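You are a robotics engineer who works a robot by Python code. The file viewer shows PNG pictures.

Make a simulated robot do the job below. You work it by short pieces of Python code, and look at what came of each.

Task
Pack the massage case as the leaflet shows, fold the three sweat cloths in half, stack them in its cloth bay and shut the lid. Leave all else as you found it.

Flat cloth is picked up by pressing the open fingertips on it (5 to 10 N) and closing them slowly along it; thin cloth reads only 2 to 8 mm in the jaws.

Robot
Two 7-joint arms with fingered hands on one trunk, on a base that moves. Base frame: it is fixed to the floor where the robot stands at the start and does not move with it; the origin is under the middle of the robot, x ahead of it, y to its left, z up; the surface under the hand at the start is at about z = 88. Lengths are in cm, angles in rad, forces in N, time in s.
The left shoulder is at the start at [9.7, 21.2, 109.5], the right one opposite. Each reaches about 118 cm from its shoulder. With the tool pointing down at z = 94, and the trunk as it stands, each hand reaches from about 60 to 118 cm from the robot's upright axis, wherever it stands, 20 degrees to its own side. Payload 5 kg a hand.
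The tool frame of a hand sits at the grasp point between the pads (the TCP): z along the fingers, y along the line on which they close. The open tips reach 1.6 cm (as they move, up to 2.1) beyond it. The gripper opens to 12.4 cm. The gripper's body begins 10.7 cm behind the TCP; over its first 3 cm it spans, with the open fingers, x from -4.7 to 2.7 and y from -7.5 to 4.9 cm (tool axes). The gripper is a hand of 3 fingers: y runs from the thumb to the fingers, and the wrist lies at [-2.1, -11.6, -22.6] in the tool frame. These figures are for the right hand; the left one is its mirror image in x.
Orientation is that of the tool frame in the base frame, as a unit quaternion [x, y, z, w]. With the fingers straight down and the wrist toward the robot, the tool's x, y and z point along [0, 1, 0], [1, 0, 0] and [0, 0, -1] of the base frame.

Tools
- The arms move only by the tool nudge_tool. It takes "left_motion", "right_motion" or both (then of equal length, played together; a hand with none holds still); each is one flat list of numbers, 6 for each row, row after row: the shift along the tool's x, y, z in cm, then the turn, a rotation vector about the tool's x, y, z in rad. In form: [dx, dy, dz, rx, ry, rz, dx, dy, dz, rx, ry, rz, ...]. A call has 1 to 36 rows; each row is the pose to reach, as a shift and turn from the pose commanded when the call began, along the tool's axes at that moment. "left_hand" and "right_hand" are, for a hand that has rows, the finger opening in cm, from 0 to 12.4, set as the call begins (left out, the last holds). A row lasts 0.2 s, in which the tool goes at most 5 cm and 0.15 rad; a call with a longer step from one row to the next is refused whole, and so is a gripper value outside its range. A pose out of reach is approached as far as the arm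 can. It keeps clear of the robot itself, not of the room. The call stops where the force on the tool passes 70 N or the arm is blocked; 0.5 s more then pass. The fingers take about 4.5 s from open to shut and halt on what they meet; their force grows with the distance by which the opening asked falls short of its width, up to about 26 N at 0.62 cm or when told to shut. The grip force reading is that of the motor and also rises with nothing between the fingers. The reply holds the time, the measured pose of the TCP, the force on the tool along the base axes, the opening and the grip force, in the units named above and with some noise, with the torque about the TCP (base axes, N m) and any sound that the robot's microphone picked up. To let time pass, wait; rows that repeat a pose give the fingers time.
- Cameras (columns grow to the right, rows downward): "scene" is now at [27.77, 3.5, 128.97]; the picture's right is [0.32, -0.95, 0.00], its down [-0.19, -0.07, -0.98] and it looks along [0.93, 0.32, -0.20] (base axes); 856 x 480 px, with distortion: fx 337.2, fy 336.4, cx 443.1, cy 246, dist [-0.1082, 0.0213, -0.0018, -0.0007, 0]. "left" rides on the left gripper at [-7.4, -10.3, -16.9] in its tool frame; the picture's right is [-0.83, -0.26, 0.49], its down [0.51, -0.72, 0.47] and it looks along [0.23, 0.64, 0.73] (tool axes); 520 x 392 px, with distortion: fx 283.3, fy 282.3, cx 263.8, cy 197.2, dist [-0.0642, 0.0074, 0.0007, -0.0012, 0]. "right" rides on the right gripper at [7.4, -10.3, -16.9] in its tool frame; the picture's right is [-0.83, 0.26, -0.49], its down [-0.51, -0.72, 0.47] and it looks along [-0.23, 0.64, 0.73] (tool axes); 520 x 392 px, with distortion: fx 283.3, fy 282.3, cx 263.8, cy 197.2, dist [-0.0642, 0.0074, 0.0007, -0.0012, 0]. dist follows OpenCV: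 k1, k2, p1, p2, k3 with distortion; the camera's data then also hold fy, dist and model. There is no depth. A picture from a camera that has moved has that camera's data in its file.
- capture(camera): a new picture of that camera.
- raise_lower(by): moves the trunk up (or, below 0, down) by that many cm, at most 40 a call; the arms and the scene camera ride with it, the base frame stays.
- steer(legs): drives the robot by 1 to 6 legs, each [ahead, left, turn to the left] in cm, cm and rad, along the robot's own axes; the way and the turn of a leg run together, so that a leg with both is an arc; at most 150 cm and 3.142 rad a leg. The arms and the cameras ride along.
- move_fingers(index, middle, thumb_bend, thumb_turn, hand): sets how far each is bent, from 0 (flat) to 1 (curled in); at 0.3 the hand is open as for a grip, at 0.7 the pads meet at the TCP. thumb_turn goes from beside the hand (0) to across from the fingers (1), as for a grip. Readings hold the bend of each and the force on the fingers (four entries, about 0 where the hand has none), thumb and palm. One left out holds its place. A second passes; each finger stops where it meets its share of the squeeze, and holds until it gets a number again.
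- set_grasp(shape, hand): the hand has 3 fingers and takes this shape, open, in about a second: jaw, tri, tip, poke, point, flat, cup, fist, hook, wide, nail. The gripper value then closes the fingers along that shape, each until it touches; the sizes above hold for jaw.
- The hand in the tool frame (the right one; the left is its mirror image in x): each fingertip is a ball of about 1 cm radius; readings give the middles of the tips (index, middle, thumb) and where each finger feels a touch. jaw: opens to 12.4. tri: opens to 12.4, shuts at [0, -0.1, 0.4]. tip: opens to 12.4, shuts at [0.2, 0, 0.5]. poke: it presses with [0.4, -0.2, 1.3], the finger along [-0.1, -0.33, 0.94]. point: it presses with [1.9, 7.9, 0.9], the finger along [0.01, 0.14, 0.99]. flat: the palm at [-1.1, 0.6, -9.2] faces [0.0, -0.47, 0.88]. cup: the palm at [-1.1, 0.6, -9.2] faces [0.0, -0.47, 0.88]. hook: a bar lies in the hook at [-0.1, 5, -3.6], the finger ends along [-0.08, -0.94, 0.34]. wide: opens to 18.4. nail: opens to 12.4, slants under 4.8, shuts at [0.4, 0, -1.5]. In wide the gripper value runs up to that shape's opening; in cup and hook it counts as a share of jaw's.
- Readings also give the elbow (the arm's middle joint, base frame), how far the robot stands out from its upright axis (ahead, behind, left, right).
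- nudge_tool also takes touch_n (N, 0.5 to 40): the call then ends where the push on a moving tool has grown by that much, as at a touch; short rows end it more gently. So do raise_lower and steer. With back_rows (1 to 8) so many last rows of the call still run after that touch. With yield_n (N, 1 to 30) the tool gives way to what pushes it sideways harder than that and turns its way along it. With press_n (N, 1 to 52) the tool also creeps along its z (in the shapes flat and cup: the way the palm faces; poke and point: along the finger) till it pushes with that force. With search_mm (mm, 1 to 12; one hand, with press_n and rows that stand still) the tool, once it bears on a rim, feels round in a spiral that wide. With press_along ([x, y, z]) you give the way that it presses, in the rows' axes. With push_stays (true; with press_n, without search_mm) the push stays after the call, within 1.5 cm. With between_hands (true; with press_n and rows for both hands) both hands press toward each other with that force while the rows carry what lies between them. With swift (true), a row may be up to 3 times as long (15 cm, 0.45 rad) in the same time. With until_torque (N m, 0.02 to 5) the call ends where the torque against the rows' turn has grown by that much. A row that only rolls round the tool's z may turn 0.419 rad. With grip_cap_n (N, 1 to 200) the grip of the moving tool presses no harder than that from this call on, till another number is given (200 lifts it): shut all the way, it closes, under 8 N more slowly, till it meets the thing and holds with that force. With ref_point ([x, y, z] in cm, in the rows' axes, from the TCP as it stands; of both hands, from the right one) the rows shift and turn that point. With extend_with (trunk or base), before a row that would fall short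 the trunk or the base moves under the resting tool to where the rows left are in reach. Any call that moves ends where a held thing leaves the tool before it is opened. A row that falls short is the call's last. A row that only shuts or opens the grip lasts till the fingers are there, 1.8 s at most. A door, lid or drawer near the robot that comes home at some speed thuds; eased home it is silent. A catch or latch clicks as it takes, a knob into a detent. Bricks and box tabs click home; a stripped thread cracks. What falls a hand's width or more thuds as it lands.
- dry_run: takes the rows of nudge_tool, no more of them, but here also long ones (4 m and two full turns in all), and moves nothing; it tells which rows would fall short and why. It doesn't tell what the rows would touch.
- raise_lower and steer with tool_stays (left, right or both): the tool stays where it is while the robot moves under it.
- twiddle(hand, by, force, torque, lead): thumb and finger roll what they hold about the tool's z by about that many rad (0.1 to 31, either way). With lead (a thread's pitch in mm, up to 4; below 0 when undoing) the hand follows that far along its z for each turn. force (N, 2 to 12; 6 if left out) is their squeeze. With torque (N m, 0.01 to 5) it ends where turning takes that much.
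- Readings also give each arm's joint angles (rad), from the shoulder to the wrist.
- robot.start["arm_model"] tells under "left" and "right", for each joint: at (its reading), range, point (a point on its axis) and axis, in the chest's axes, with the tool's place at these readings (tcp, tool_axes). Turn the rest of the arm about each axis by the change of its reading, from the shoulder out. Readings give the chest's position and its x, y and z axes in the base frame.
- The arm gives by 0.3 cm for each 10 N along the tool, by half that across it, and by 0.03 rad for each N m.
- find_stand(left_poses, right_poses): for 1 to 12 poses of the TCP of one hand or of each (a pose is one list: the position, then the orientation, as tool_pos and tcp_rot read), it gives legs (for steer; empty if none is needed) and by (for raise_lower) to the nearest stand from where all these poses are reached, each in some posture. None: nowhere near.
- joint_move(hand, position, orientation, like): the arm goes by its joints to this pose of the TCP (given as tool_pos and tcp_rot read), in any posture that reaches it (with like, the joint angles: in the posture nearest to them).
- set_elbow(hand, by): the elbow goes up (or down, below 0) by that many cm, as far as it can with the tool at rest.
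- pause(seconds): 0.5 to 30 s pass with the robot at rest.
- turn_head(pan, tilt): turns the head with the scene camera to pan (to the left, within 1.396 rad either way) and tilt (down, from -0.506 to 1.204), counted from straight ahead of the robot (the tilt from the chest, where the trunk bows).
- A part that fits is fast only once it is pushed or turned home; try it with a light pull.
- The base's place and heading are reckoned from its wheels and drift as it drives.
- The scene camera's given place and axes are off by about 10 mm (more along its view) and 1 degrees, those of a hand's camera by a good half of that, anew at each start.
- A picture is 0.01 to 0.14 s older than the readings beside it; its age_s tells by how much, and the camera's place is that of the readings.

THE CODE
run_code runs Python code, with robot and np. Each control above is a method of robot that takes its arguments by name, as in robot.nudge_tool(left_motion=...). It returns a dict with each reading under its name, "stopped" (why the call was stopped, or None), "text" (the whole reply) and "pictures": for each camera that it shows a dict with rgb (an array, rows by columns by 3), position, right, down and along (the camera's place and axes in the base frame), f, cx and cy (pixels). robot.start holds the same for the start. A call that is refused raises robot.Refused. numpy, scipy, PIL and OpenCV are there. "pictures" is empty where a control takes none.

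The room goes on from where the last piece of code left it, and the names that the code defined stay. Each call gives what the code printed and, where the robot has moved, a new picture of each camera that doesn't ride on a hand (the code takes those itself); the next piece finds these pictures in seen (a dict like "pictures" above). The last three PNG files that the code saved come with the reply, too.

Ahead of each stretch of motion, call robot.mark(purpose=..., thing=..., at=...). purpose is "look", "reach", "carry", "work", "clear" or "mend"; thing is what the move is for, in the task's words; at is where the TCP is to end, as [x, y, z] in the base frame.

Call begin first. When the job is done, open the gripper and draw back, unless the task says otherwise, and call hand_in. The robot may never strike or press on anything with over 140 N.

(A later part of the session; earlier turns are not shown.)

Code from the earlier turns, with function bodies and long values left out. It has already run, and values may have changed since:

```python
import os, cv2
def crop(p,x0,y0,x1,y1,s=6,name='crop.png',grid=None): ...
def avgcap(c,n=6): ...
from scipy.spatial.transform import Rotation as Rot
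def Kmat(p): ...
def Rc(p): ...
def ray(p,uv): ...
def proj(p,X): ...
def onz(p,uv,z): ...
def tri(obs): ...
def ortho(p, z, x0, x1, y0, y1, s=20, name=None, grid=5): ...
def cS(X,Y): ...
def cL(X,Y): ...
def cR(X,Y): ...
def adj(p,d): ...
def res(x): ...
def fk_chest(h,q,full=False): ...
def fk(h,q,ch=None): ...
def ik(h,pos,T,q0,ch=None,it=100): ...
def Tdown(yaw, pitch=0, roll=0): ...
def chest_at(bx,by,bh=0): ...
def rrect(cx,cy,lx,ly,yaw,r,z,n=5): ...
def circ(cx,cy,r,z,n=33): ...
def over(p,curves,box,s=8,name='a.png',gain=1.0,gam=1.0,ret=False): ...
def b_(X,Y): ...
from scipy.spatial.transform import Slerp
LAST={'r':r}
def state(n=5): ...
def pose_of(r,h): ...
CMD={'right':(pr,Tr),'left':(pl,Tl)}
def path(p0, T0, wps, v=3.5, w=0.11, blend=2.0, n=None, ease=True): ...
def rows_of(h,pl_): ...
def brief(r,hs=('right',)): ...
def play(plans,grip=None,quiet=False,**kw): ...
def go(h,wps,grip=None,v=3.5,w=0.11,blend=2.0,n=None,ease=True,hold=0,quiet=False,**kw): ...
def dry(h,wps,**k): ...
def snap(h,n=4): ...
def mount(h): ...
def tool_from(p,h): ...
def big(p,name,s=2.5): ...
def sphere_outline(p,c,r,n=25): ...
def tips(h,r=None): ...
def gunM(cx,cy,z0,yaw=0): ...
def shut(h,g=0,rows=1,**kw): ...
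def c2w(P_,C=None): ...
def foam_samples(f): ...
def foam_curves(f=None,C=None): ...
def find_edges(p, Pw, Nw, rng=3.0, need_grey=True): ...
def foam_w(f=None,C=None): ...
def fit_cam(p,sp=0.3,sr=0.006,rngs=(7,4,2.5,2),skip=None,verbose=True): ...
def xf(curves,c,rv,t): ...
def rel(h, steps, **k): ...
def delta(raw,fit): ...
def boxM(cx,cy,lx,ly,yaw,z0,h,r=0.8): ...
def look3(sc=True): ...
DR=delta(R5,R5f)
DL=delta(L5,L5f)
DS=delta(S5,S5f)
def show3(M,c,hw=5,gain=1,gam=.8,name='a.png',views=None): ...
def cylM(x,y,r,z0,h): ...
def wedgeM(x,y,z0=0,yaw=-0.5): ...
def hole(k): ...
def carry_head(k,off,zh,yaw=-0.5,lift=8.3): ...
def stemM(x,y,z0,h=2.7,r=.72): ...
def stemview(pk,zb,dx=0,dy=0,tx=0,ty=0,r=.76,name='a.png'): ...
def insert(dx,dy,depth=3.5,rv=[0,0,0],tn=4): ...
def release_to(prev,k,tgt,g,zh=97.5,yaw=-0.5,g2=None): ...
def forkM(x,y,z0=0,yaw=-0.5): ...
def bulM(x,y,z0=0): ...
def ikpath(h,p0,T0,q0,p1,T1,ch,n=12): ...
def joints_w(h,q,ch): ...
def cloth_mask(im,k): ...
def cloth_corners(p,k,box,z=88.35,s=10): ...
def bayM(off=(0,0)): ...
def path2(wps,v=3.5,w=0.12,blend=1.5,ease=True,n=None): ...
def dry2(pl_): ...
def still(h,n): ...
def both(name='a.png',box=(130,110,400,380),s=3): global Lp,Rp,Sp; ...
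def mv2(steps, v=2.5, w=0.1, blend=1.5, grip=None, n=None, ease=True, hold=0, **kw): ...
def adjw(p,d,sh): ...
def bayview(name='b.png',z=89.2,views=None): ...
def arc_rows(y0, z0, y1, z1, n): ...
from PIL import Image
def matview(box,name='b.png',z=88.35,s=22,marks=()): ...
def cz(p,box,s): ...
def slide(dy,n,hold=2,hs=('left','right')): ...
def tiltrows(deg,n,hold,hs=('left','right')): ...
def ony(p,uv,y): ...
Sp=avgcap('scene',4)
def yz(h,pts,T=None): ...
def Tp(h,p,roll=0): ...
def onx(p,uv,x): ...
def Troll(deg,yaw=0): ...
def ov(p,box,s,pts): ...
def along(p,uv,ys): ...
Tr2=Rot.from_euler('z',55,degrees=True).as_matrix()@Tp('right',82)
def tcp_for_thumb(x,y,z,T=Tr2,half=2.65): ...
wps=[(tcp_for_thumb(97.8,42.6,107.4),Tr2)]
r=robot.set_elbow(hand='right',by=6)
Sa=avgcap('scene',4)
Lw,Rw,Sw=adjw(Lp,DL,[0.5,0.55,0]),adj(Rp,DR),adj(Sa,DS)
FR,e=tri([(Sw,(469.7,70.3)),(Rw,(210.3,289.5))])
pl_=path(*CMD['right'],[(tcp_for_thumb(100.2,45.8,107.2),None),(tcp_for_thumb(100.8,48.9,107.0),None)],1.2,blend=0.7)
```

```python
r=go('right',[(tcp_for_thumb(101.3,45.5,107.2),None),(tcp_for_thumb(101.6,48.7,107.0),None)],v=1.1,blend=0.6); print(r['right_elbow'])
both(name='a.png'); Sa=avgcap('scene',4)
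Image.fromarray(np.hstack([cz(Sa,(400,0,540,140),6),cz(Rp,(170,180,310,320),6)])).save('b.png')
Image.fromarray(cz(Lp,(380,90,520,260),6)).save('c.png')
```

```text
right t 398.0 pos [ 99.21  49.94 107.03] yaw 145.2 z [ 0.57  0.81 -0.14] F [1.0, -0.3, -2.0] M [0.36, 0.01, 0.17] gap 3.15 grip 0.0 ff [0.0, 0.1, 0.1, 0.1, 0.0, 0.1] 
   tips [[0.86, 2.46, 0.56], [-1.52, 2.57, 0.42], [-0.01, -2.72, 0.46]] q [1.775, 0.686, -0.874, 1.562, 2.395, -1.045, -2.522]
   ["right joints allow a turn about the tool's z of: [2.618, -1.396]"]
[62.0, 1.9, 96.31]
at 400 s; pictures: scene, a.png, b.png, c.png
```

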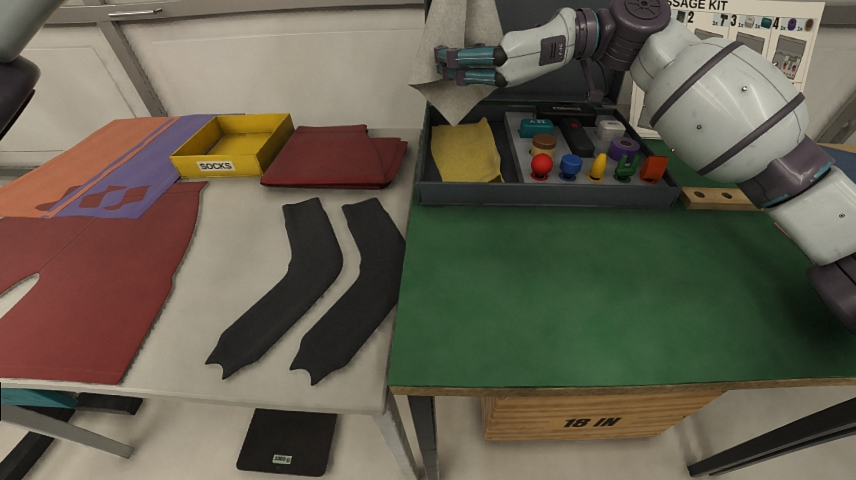

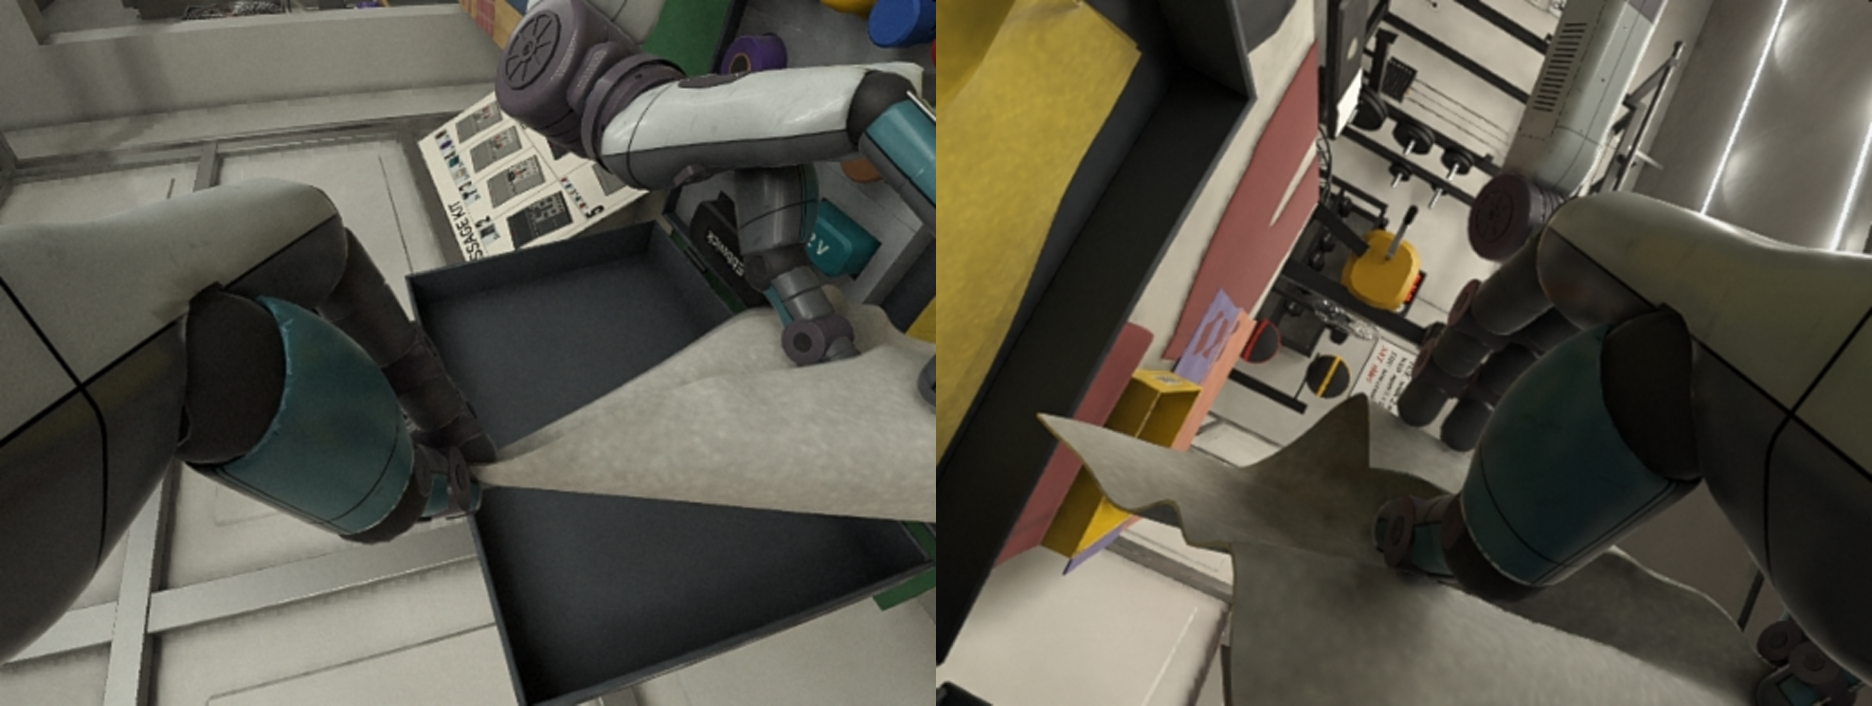

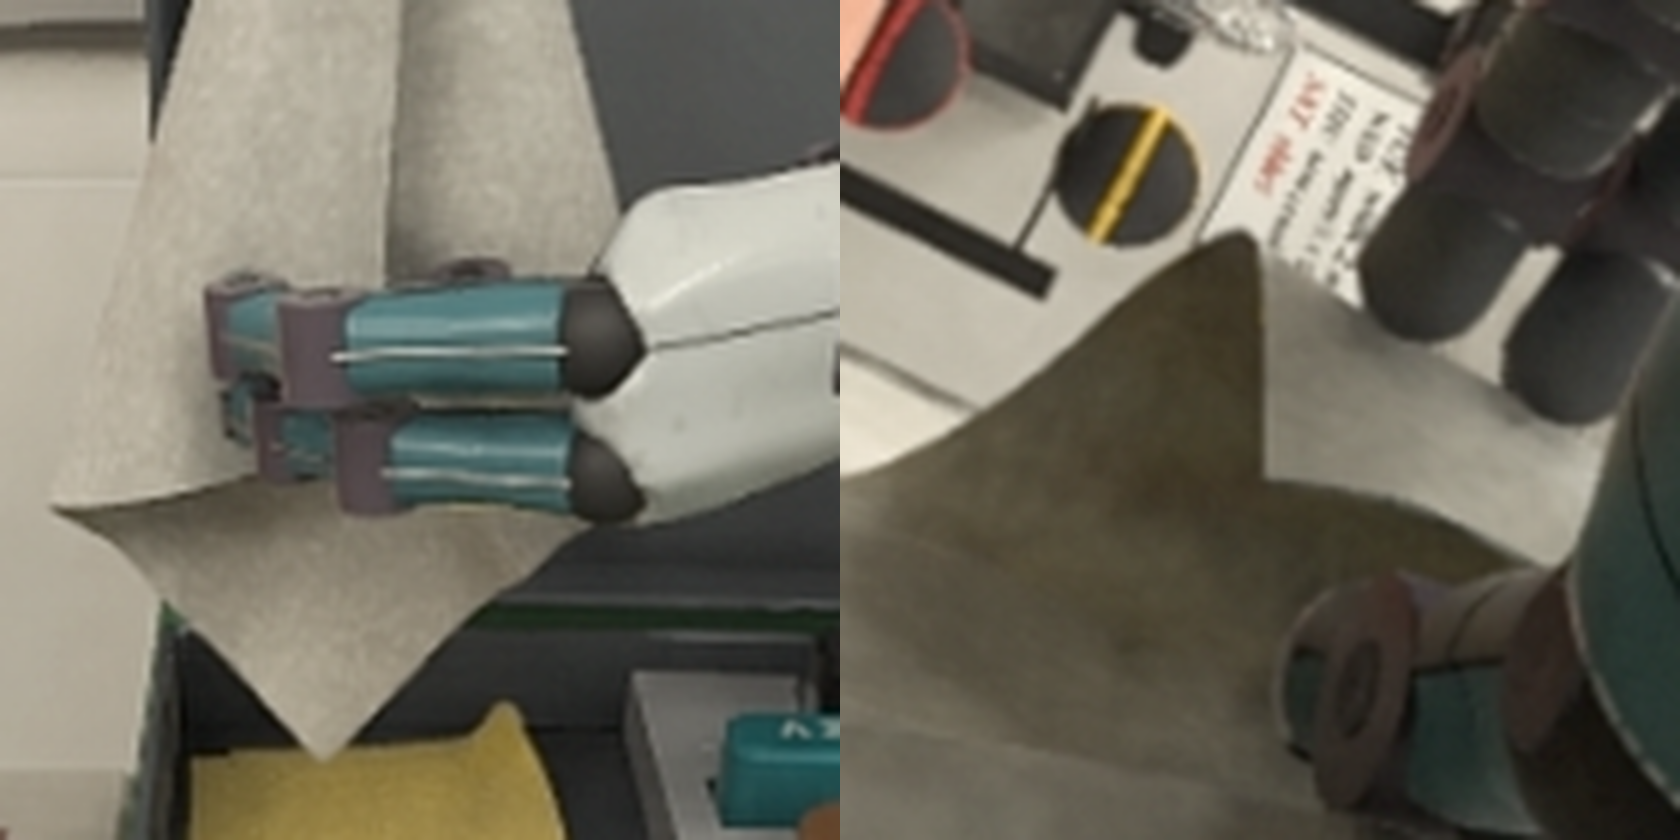

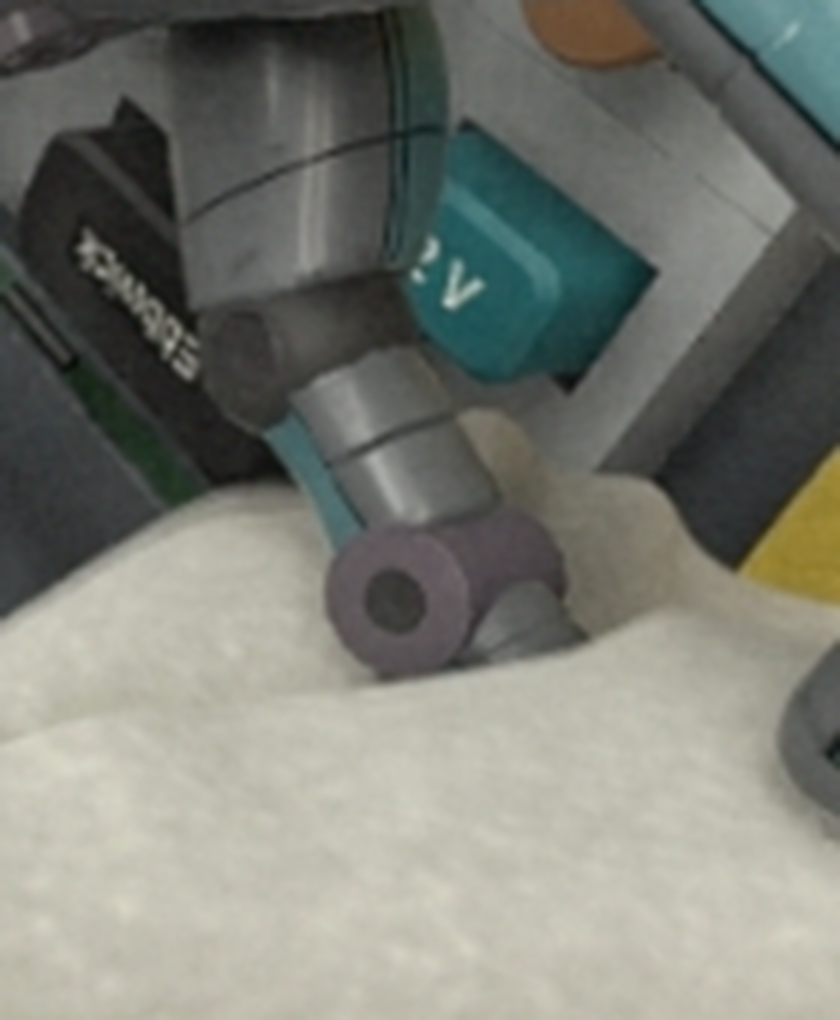

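```python
r=play({'right':still('right',5)},grip=0); print(r['right_elbow'])
both(name='a.png'); Sa=avgcap('scene',4)
Image.fromarray(np.hstack([cz(Sa,(400,0,540,140),6),cz(Rp,(170,180,310,320),6)])).save('b.png')
Image.fromarray(cz(Lp,(380,90,520,260),6)).save('c.png')
```

```text
right t 402.4 pos [ 99.22  49.91 107.04] yaw 145.2 z [ 0.57  0.81 -0.14] F [1.0, -0.4, -2.0] M [0.39, 0.02, 0.2] gap 0.0 grip 20.4 ff [0.0, 0.0, 0.0, 0.0, 0.1, 0.0] 
   tips [[0.48, 0.5, 0.56], [-1.61, 0.33, 0.38], [-0.29, -0.95, 0.57]] q [1.775, 0.686, -0.874, 1.562, 2.396, -1.045, -2.522]
   ["right joints allow a turn about the tool's z of: [2.618, -1.396]"]
[62.0, 1.9, 96.31]
at 404 s; pictures: scene, a.png, b.png, c.png
```

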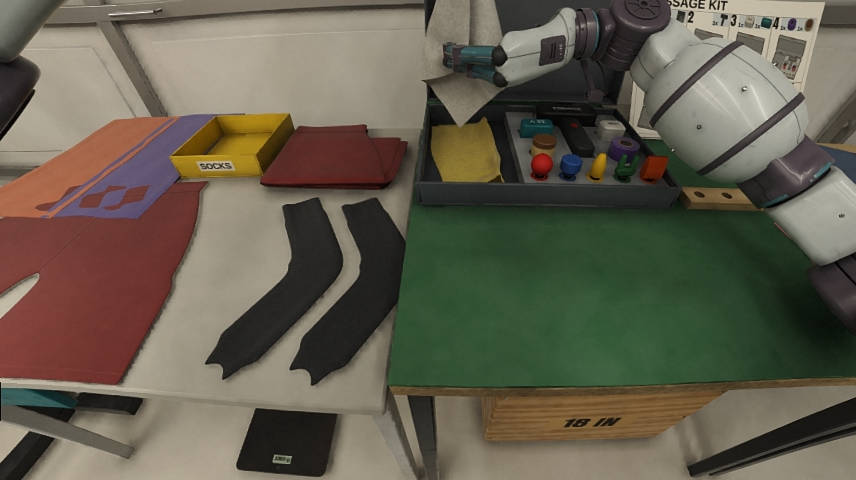

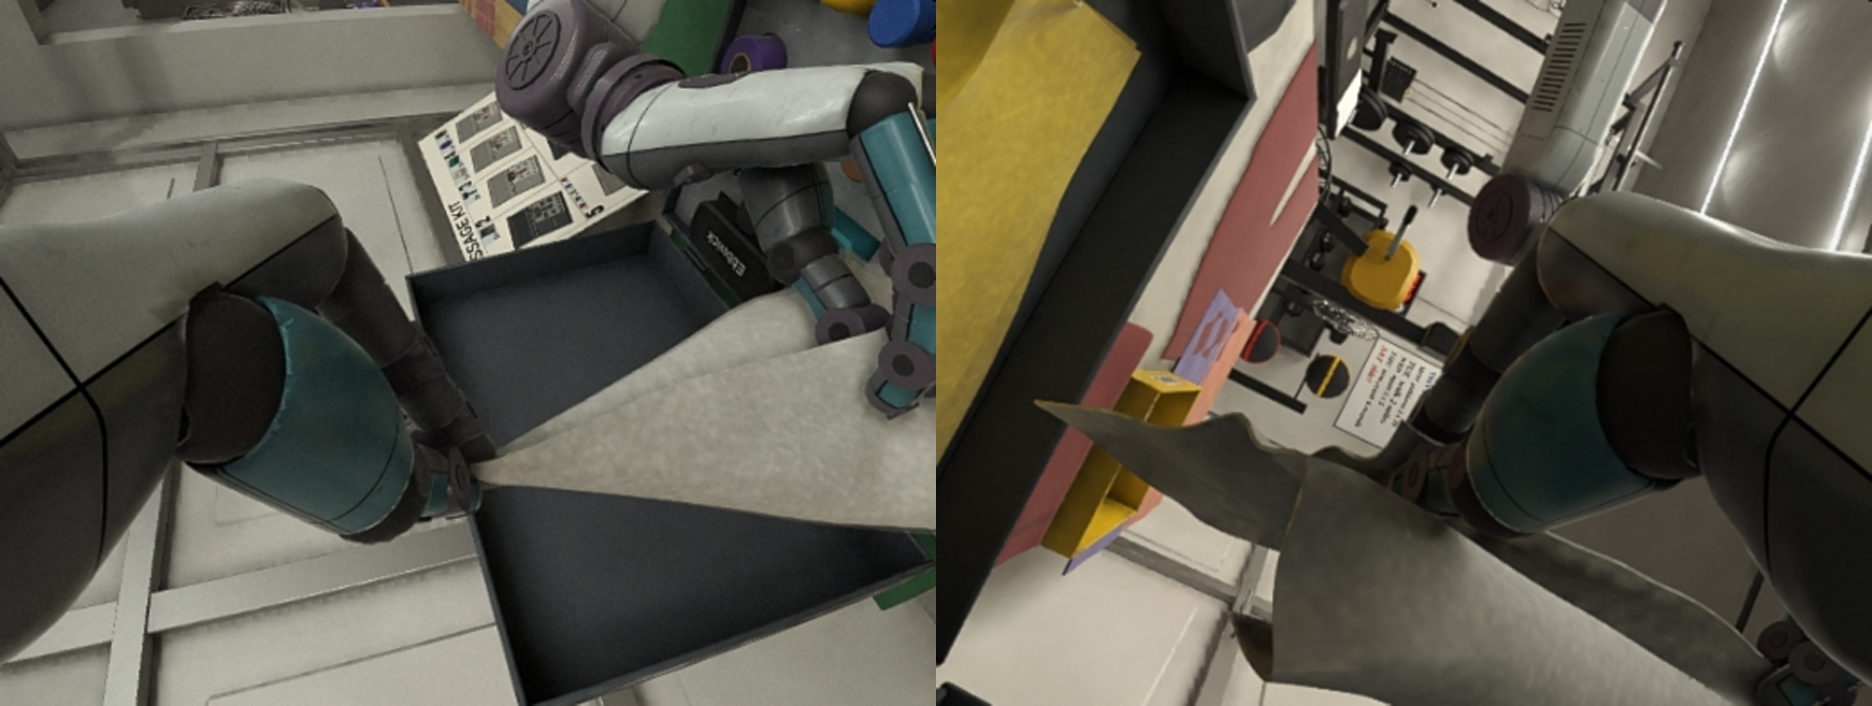

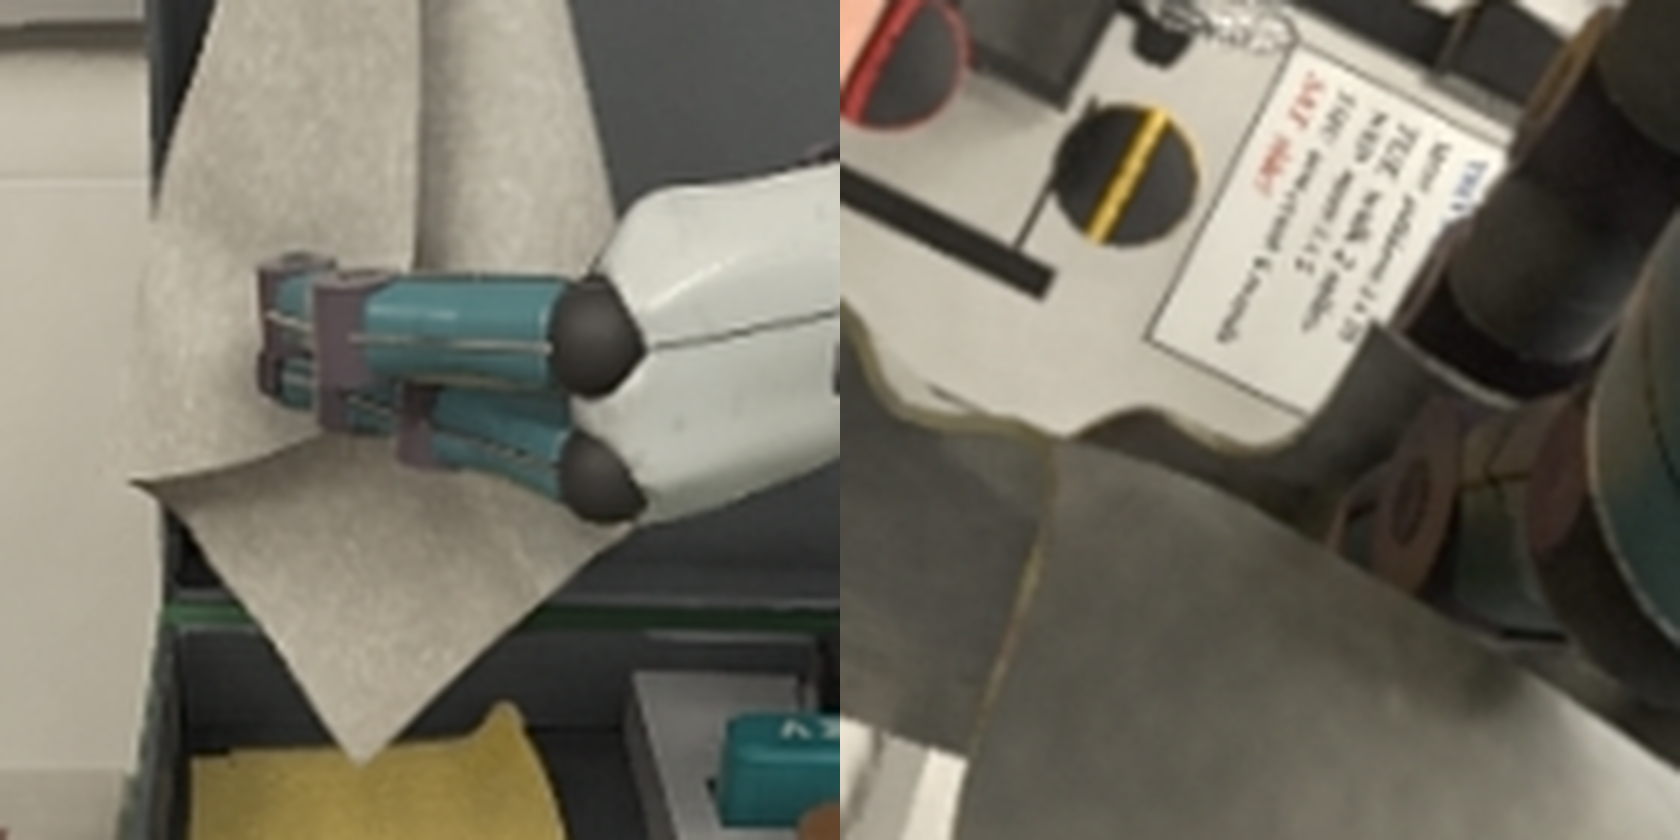

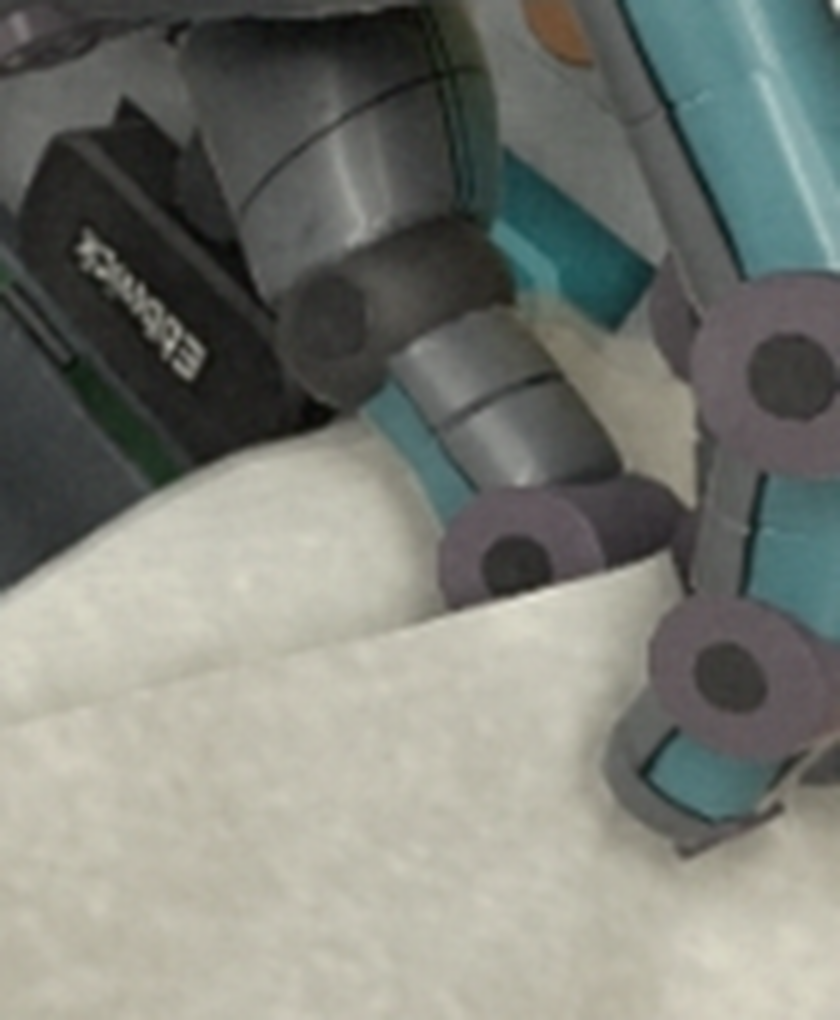

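```python
r=LAST['r']
for k in r:
    if k not in ('text','pictures'): print(k, r[k] if not isinstance(r[k],dict) else list(r[k].keys()))
both()
```

```text
stopped None
clock 402.4
left_tool_pos [102.04, 48.49, 126.4]
left_tcp_rot [0.875, 0.0, 0.484, 0.001]
left_contact_force [-0.3, -0.2, -0.5]
left_mean force [-0.46, -0.15, -0.44]
left_ft_torque [-0.04, -0.04, 0.06]
left_finger_gap 0.0
left_grasp_force 19.7
left_shape jaw
left_bend [0.71, 0.71, 0.7, 1.0]
left_finger forces [0.0, 0.0, 0.0, 0.1, 0.0, 0.0]
left_fingertips [[-0.52, 0.11, 0.4], [1.58, 0.39, 0.61], [0.73, -0.83, 0.3]]
left_joint angles [2.309, 0.541, -1.063, 1.693, 1.243, -1.1, -0.717]
left_elbow [68.7, 94.41, 116.69]
right_tool_pos [99.22, 49.91, 107.04]
right_tcp_rot [-0.351, 0.667, 0.302, 0.584]
right_contact_force [1.0, -0.4, -2.0]
right_mean force [1.02, -0.39, -2.01]
right_ft_torque [0.39, 0.02, 0.2]
right_finger_gap 0.0
right_grasp_force 20.4
right_shape jaw
right_bend [0.68, 0.71, 0.7, 1.0]
right_finger forces [0.0, 0.0, 0.0, 0.0, 0.1, 0.0]
right_fingertips [[0.48, 0.5, 0.56], [-1.61, 0.33, 0.38], [-0.29, -0.95, 0.57]]
right_joint angles [1.775, 0.686, -0.874, 1.562, 2.396, -1.045, -2.522]
right_elbow [62.0, 1.9, 96.31]
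right joints allow a turn about the tool's z of [2.618, -1.396]
trunk travel left (down, up) [-28.8, 27.6]
robot x, y, heading [16.47, 52.13, -0.012]
stands out [88.0, 30.0, 52.0, 59.0]
chest position [24.53, 51.67, 111.09]
chest axes [[0.8138, -0.0087, -0.5811], [0.0107, 0.9999, 0.0], [0.5811, -0.0062, 0.8138]]
head pan, tilt [0.0, 0.798]
at 404 s; pictures: a.png
```

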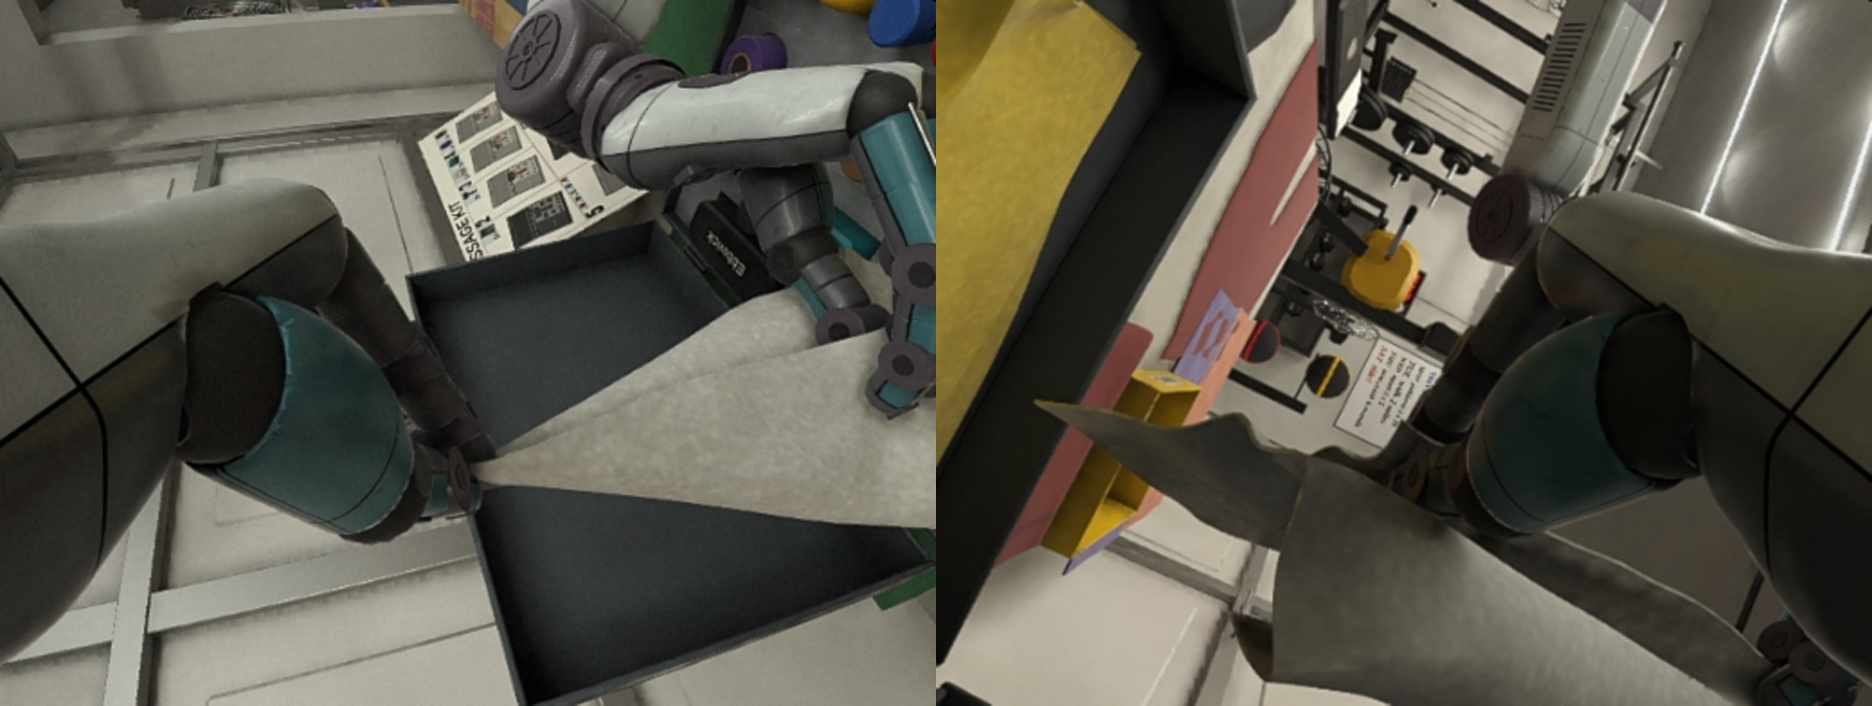

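```python
Image.fromarray(cv2.resize(Sp['rgb'],None,fx=2,fy=2,interpolation=cv2.INTER_CUBIC)).save('b.png')
print(CMD['left'][0],CMD['right'][0]); print(CMD['left'][1].round(3)); print(CMD['right'][1].round(3))
print(Tp('left',14).round(3)); print(Tp('right',0).round(3))
print(robot.start['arm_model'])
```

```text
[102.05  48.47 126.41] [ 99.22  49.91 107.04]
[[ 0.53 -0.    0.85]
 [-0.   -1.   -0.  ]
 [ 0.85 -0.   -0.53]]
[[-0.07 -0.82  0.57]
 [-0.12  0.57  0.81]
 [-0.99 -0.01 -0.14]]
[[ 0.97  0.    0.24]
 [ 0.   -1.    0.  ]
 [ 0.24  0.   -0.97]]
[[-1.  0.  0.]
 [ 0.  1.  0.]
 [ 0.  0. -1.]]
{'left': {'at': [2.66041, 1.31825, -1.16187, 2.07171, 1.64794, -1.79699, 0.76288], 'range': [[-1.15192, 2.96706], [-0.40143, 2.56563], [-2.56563, 2.56563], [0.03491, 2.51327], [-2.86234, 2.86234], [-2.00713, 2.00713], [-3.00197, 3.00197]], 'point': [[2.0, 12.79, 0.0], [2.0, 21.17, 0.0], [3.66, 35.07, 3.18], [7.74, 66.67, 14.09], [8.15, 59.91, 27.0], [8.03, 39.91, 49.4], [13.28, 39.9, 47.76]], 'axis': [[0.0, -1.0, 0.0], [-0.8865, 0.0, 0.4628], [-0.1156, -0.9683, -0.2215], [0.9916, -0.0994, -0.0833], [0.0041, 0.6661, -0.7459], [-0.2056, -0.7294, -0.6525], [-0.9546, 0.0027, 0.2978]], 'slides': [False, False, False, False, False, False, False], 'tcp': [30.59, 37.67, 37.85], 'tool_axes': [[-0.0003, 1.0, -0.0099], [0.8124, 0.006, 0.5831], [0.5832, -0.0079, -0.8123]]}, 'right': {'at': [2.51991, 0.74351, -1.24686, 1.75249, 1.36328, -1.71548, 0.96255], 'range': [[-1.15192, 2.96706], [-0.40143, 2.56563], [-2.56563, 2.56563], [0.03491, 2.51327], [-2.86234, 2.86234], [-2.00713, 2.00713], [-3.00197, 3.00197]], 'point': [[2.0, -12.8, 0.0], [2.0, -21.17, 0.0], [8.15, -30.89, 8.59], [22.92, -51.05, 31.17], [25.01, -41.56, 42.04], [26.08, -17.27, 59.67], [31.32, -17.27, 58.0]], 'axis': [[0.0, -1.0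, 0.0], [0.813, 0.0, -0.5823], [0.4287, -0.6768, 0.5984], [-0.8961, -0.2343, 0.3769], [0.0355, 0.8087, 0.5871], [0.2482, -0.5762, 0.7787], [0.9528, 0.0003, -0.3035]], 'slides': [False, False, False, False, False, False, False], 'tcp': [48.57, -15.1, 47.98], 'tool_axes': [[0.0015, 1.0, 0.0057], [0.8158, -0.0045, 0.5783], [0.5783, 0.0038, -0.8158]]}}
at 404 s; pictures: b.png
```

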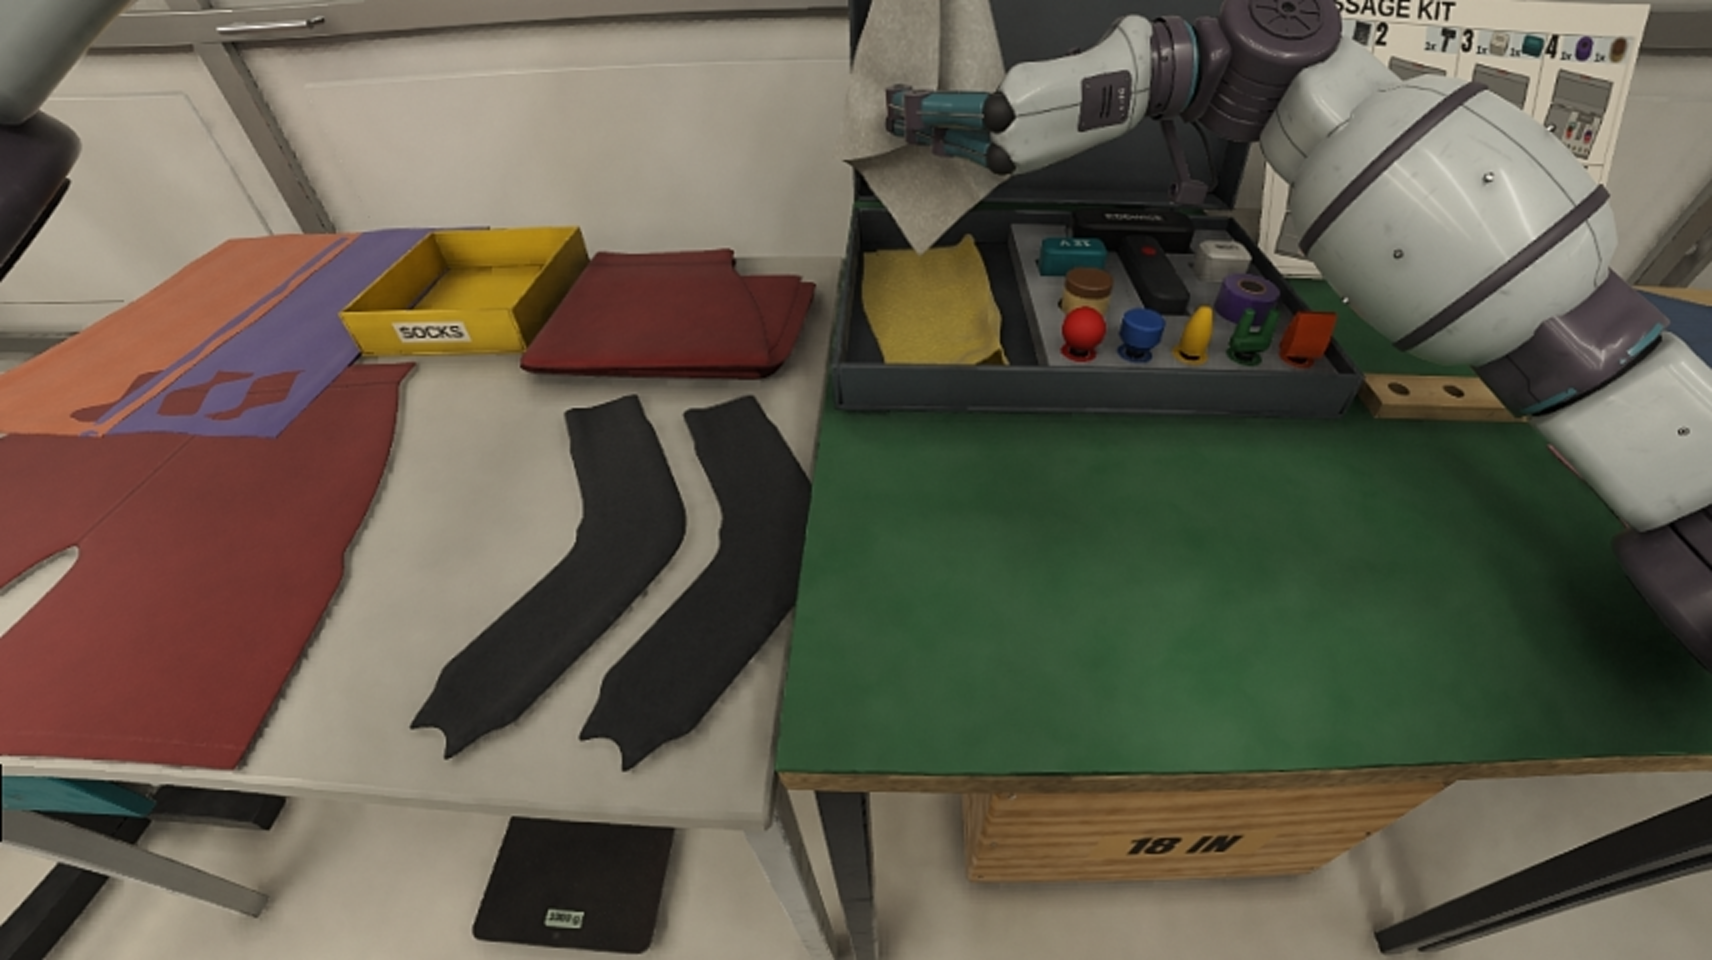

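```python
def swing_plan(n=24,zc=121.0,yc=52.5,D1=19.3):
    pl0,Tl0=CMD['left']; pr0,Tr0=CMD['right']
    c0=(pl0+pr0)/2; d0=pl0-pr0; D0=np.linalg.norm(d0); d0=d0/D0
    c1=np.array([101.8,yc+0.35,zc]); d1=np.array([1,0.45/19.3,0.1/19.3]); d1/=np.linalg.norm(d1)
    ax=np.cross(d0,d1); ang=np.arcsin(min(1,np.linalg.norm(ax))) if d0@d1>0 else np.pi-np.arcsin(np.linalg.norm(ax)); ax/=np.linalg.norm(ax)
    sl=Slerp([0,1],Rot.from_matrix([Tl0,Tp('left',14)])); sr=Slerp([0,1],Rot.from_matrix([Tr0,Tp('right',-4)]))
    k=np.arange(n); sp=np.minimum(1,np.minimum((k+1)/4,(n-k)/5)); t=np.cumsum(sp)/sp.sum()
    L=[];R=[]
    for ti in t:
        ti=min(ti,1.0)
        u=min(1,ti/0.45); u=u*u*(3-2*u)*0.5+u*0.5
        c=c0+(c1-c0)*np.array([ti,ti,u]); d=Rot.from_rotvec(ax*ang*ti).apply(d0); D=D0+(D1-D0)*min(1,ti*4)
        L.append((c+d*D/2,sl(ti).as_matrix())); R.append((c-d*D/2,sr(ti).as_matrix()))
    return {'left':L,'right':R}
pl=swing_plan(); dry2(pl)
for (a,Ta),(b,Tb) in list(zip(pl['left'],pl['right']))[::2]:
    print(a.round(1),b.round(1),'wristR',(b+Tb@np.array([-2.1,-11.6,-22.6])).round(1),'camR',(b+Tb@np.array([7.4,-10.3,-16.9])).round(1),'camL',(a+Ta@np.array([-7.4,-10.3,-16.9])).round(1))
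```

```text
24 every row is in reach
left fingertips at the last pose, as now bent (base frame): [[111.0, 53.1, 120.6], [113.1, 52.8, 120.9], [112.2, 54.1, 121.0]]
right fingertips at the last pose, as now bent (base frame): [[91.7, 53.1, 120.5], [93.6, 52.9, 120.4], [92.3, 51.7, 120.5]]
[102.2  48.5 126.4] [ 99.1  49.9 107.1] wristR [ 95.8  25.3 112.6] camR [ 97.1  29.5 102.4] camL [ 84.   58.9 129.3]
[103.1  48.8 126.7] [ 98.3  50.1 107.8] wristR [ 94.4  25.9 114.7] camR [ 95.1  29.6 104.1] camL [ 85.1  59.1 130.4]
[104.5  49.2 127.2] [ 97.2  50.4 109.3] wristR [ 92.5  27.1 118.4] camR [ 92.   30.  107.6] camL [ 86.8  59.5 132.3]
[105.8  49.6 127.7] [ 96.1  50.7 111. ] wristR [ 91.1  28.4 122.4] camR [ 89.3  30.7 111.6] camL [ 88.5  60.  134.1]
[107.   50.1 128. ] [ 95.1  51.  112.8] wristR [ 90.2  30.  126.4] camR [ 87.1  31.7 115.8] camL [ 90.2  60.4 135.6]
[108.1  50.5 127.7] [ 94.2  51.2 114.3] wristR [ 89.7  31.6 129.9] camR [ 85.3  32.8 119.7] camL [ 92.   60.8 136.6]
[109.1  51.  126.7] [ 93.5  51.5 115.3] wristR [ 89.8  33.3 132.8] camR [ 84.1  34.3 123.2] camL [ 93.6  61.3 136.7]
[109.9  51.4 125.5] [ 92.9  51.8 116.5] wristR [ 90.3  35.1 135.6] camR [ 83.5  35.9 126.8] camL [ 95.3  61.8 136.7]
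[110.6  51.9 124.3] [ 92.5  52.  117.7] wristR [ 91.4  36.9 138.2] camR [ 83.5  37.6 130.3] camL [ 96.8  62.2 136.6]
[111.1  52.4 123. ] [ 92.2  52.2 119. ] wristR [ 92.8  38.6 140.5] camR [ 84.1  39.4 133.7] camL [ 98.2  62.7 136.3]
[111.3  52.8 121.9] [ 92.1  52.5 120.1] wristR [ 94.5  40.1 142.3] camR [ 85.   41.2 136.5] camL [ 99.4  63.1 135.9]
[111.4  53.  121.2] [ 92.1  52.6 120.8] wristR [ 95.6  40.9 143.2] camR [ 85.8  42.1 138. ] camL [100.1  63.3 135.7]
at 404 s; pictures: scene
```

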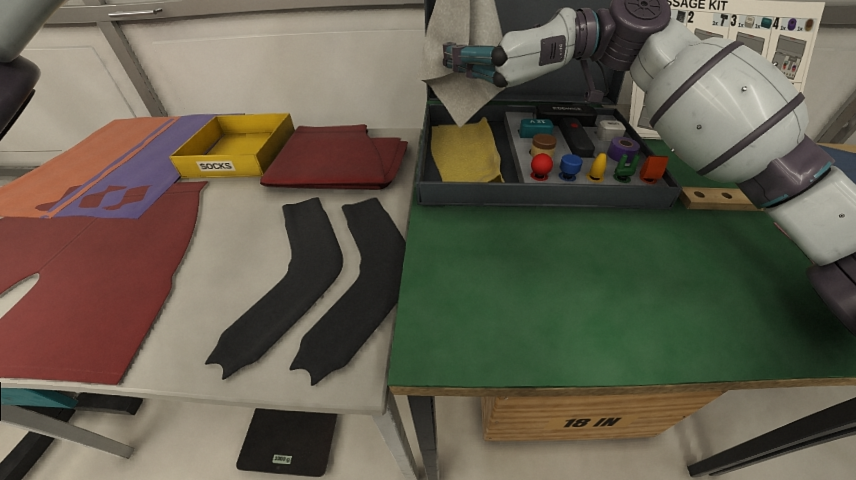

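```python
robot.mark(purpose='carry',thing='grey sweat cloth',at=[92.1,52.6,121.0])
r=play(pl); print(r['right_elbow'],r['left_elbow'])
both()
Image.fromarray(cv2.resize(Sp['rgb'],None,fx=2,fy=2,interpolation=cv2.INTER_CUBIC)).save('b.png')
```

```text
left t 409.4 pos [111.41  53.12 121.09] yaw -89.9 z [ 0.24  0.   -0.97] F [-1.4, -0.4, -0.2] M [0.03, -0.09, 0.06] gap 0.0 grip 20.1 ff [0.0, 0.0, 0.0, 0.0, 0.1, 0.0] 
   tips [[-0.51, 0.04, 0.36], [1.58, 0.39, 0.61], [0.72, -0.99, 0.38]] q [2.409, 0.218, -1.045, 0.723, 1.719, -1.576, -1.037]
right t 409.4 pos [ 92.13  52.67 120.97] yaw 90.2 z [-0.07 -0.   -1.  ] F [1.0, -0.1, -0.5] M [0.05, 0.01, 0.04] gap 0.0 grip 20.1 ff [0.0, 0.1, 0.0, 0.0, 0.0, 0.0] 
   tips [[0.48, 0.5, 0.56], [-1.5, 0.18, 0.53], [-0.05, -0.98, 0.5]] q [2.578, 0.459, -1.47, 1.272, 2.288, -1.456, -0.625]
   ["left joints allow a turn about the tool's z of: [0.175, -1.396]", "right joints allow a turn about the tool's z of: [2.269, -0.873]"]
[66.79, 12.0, 127.0] [72.3, 79.7, 121.9]
at 410 s; pictures: scene, a.png, b.png
```

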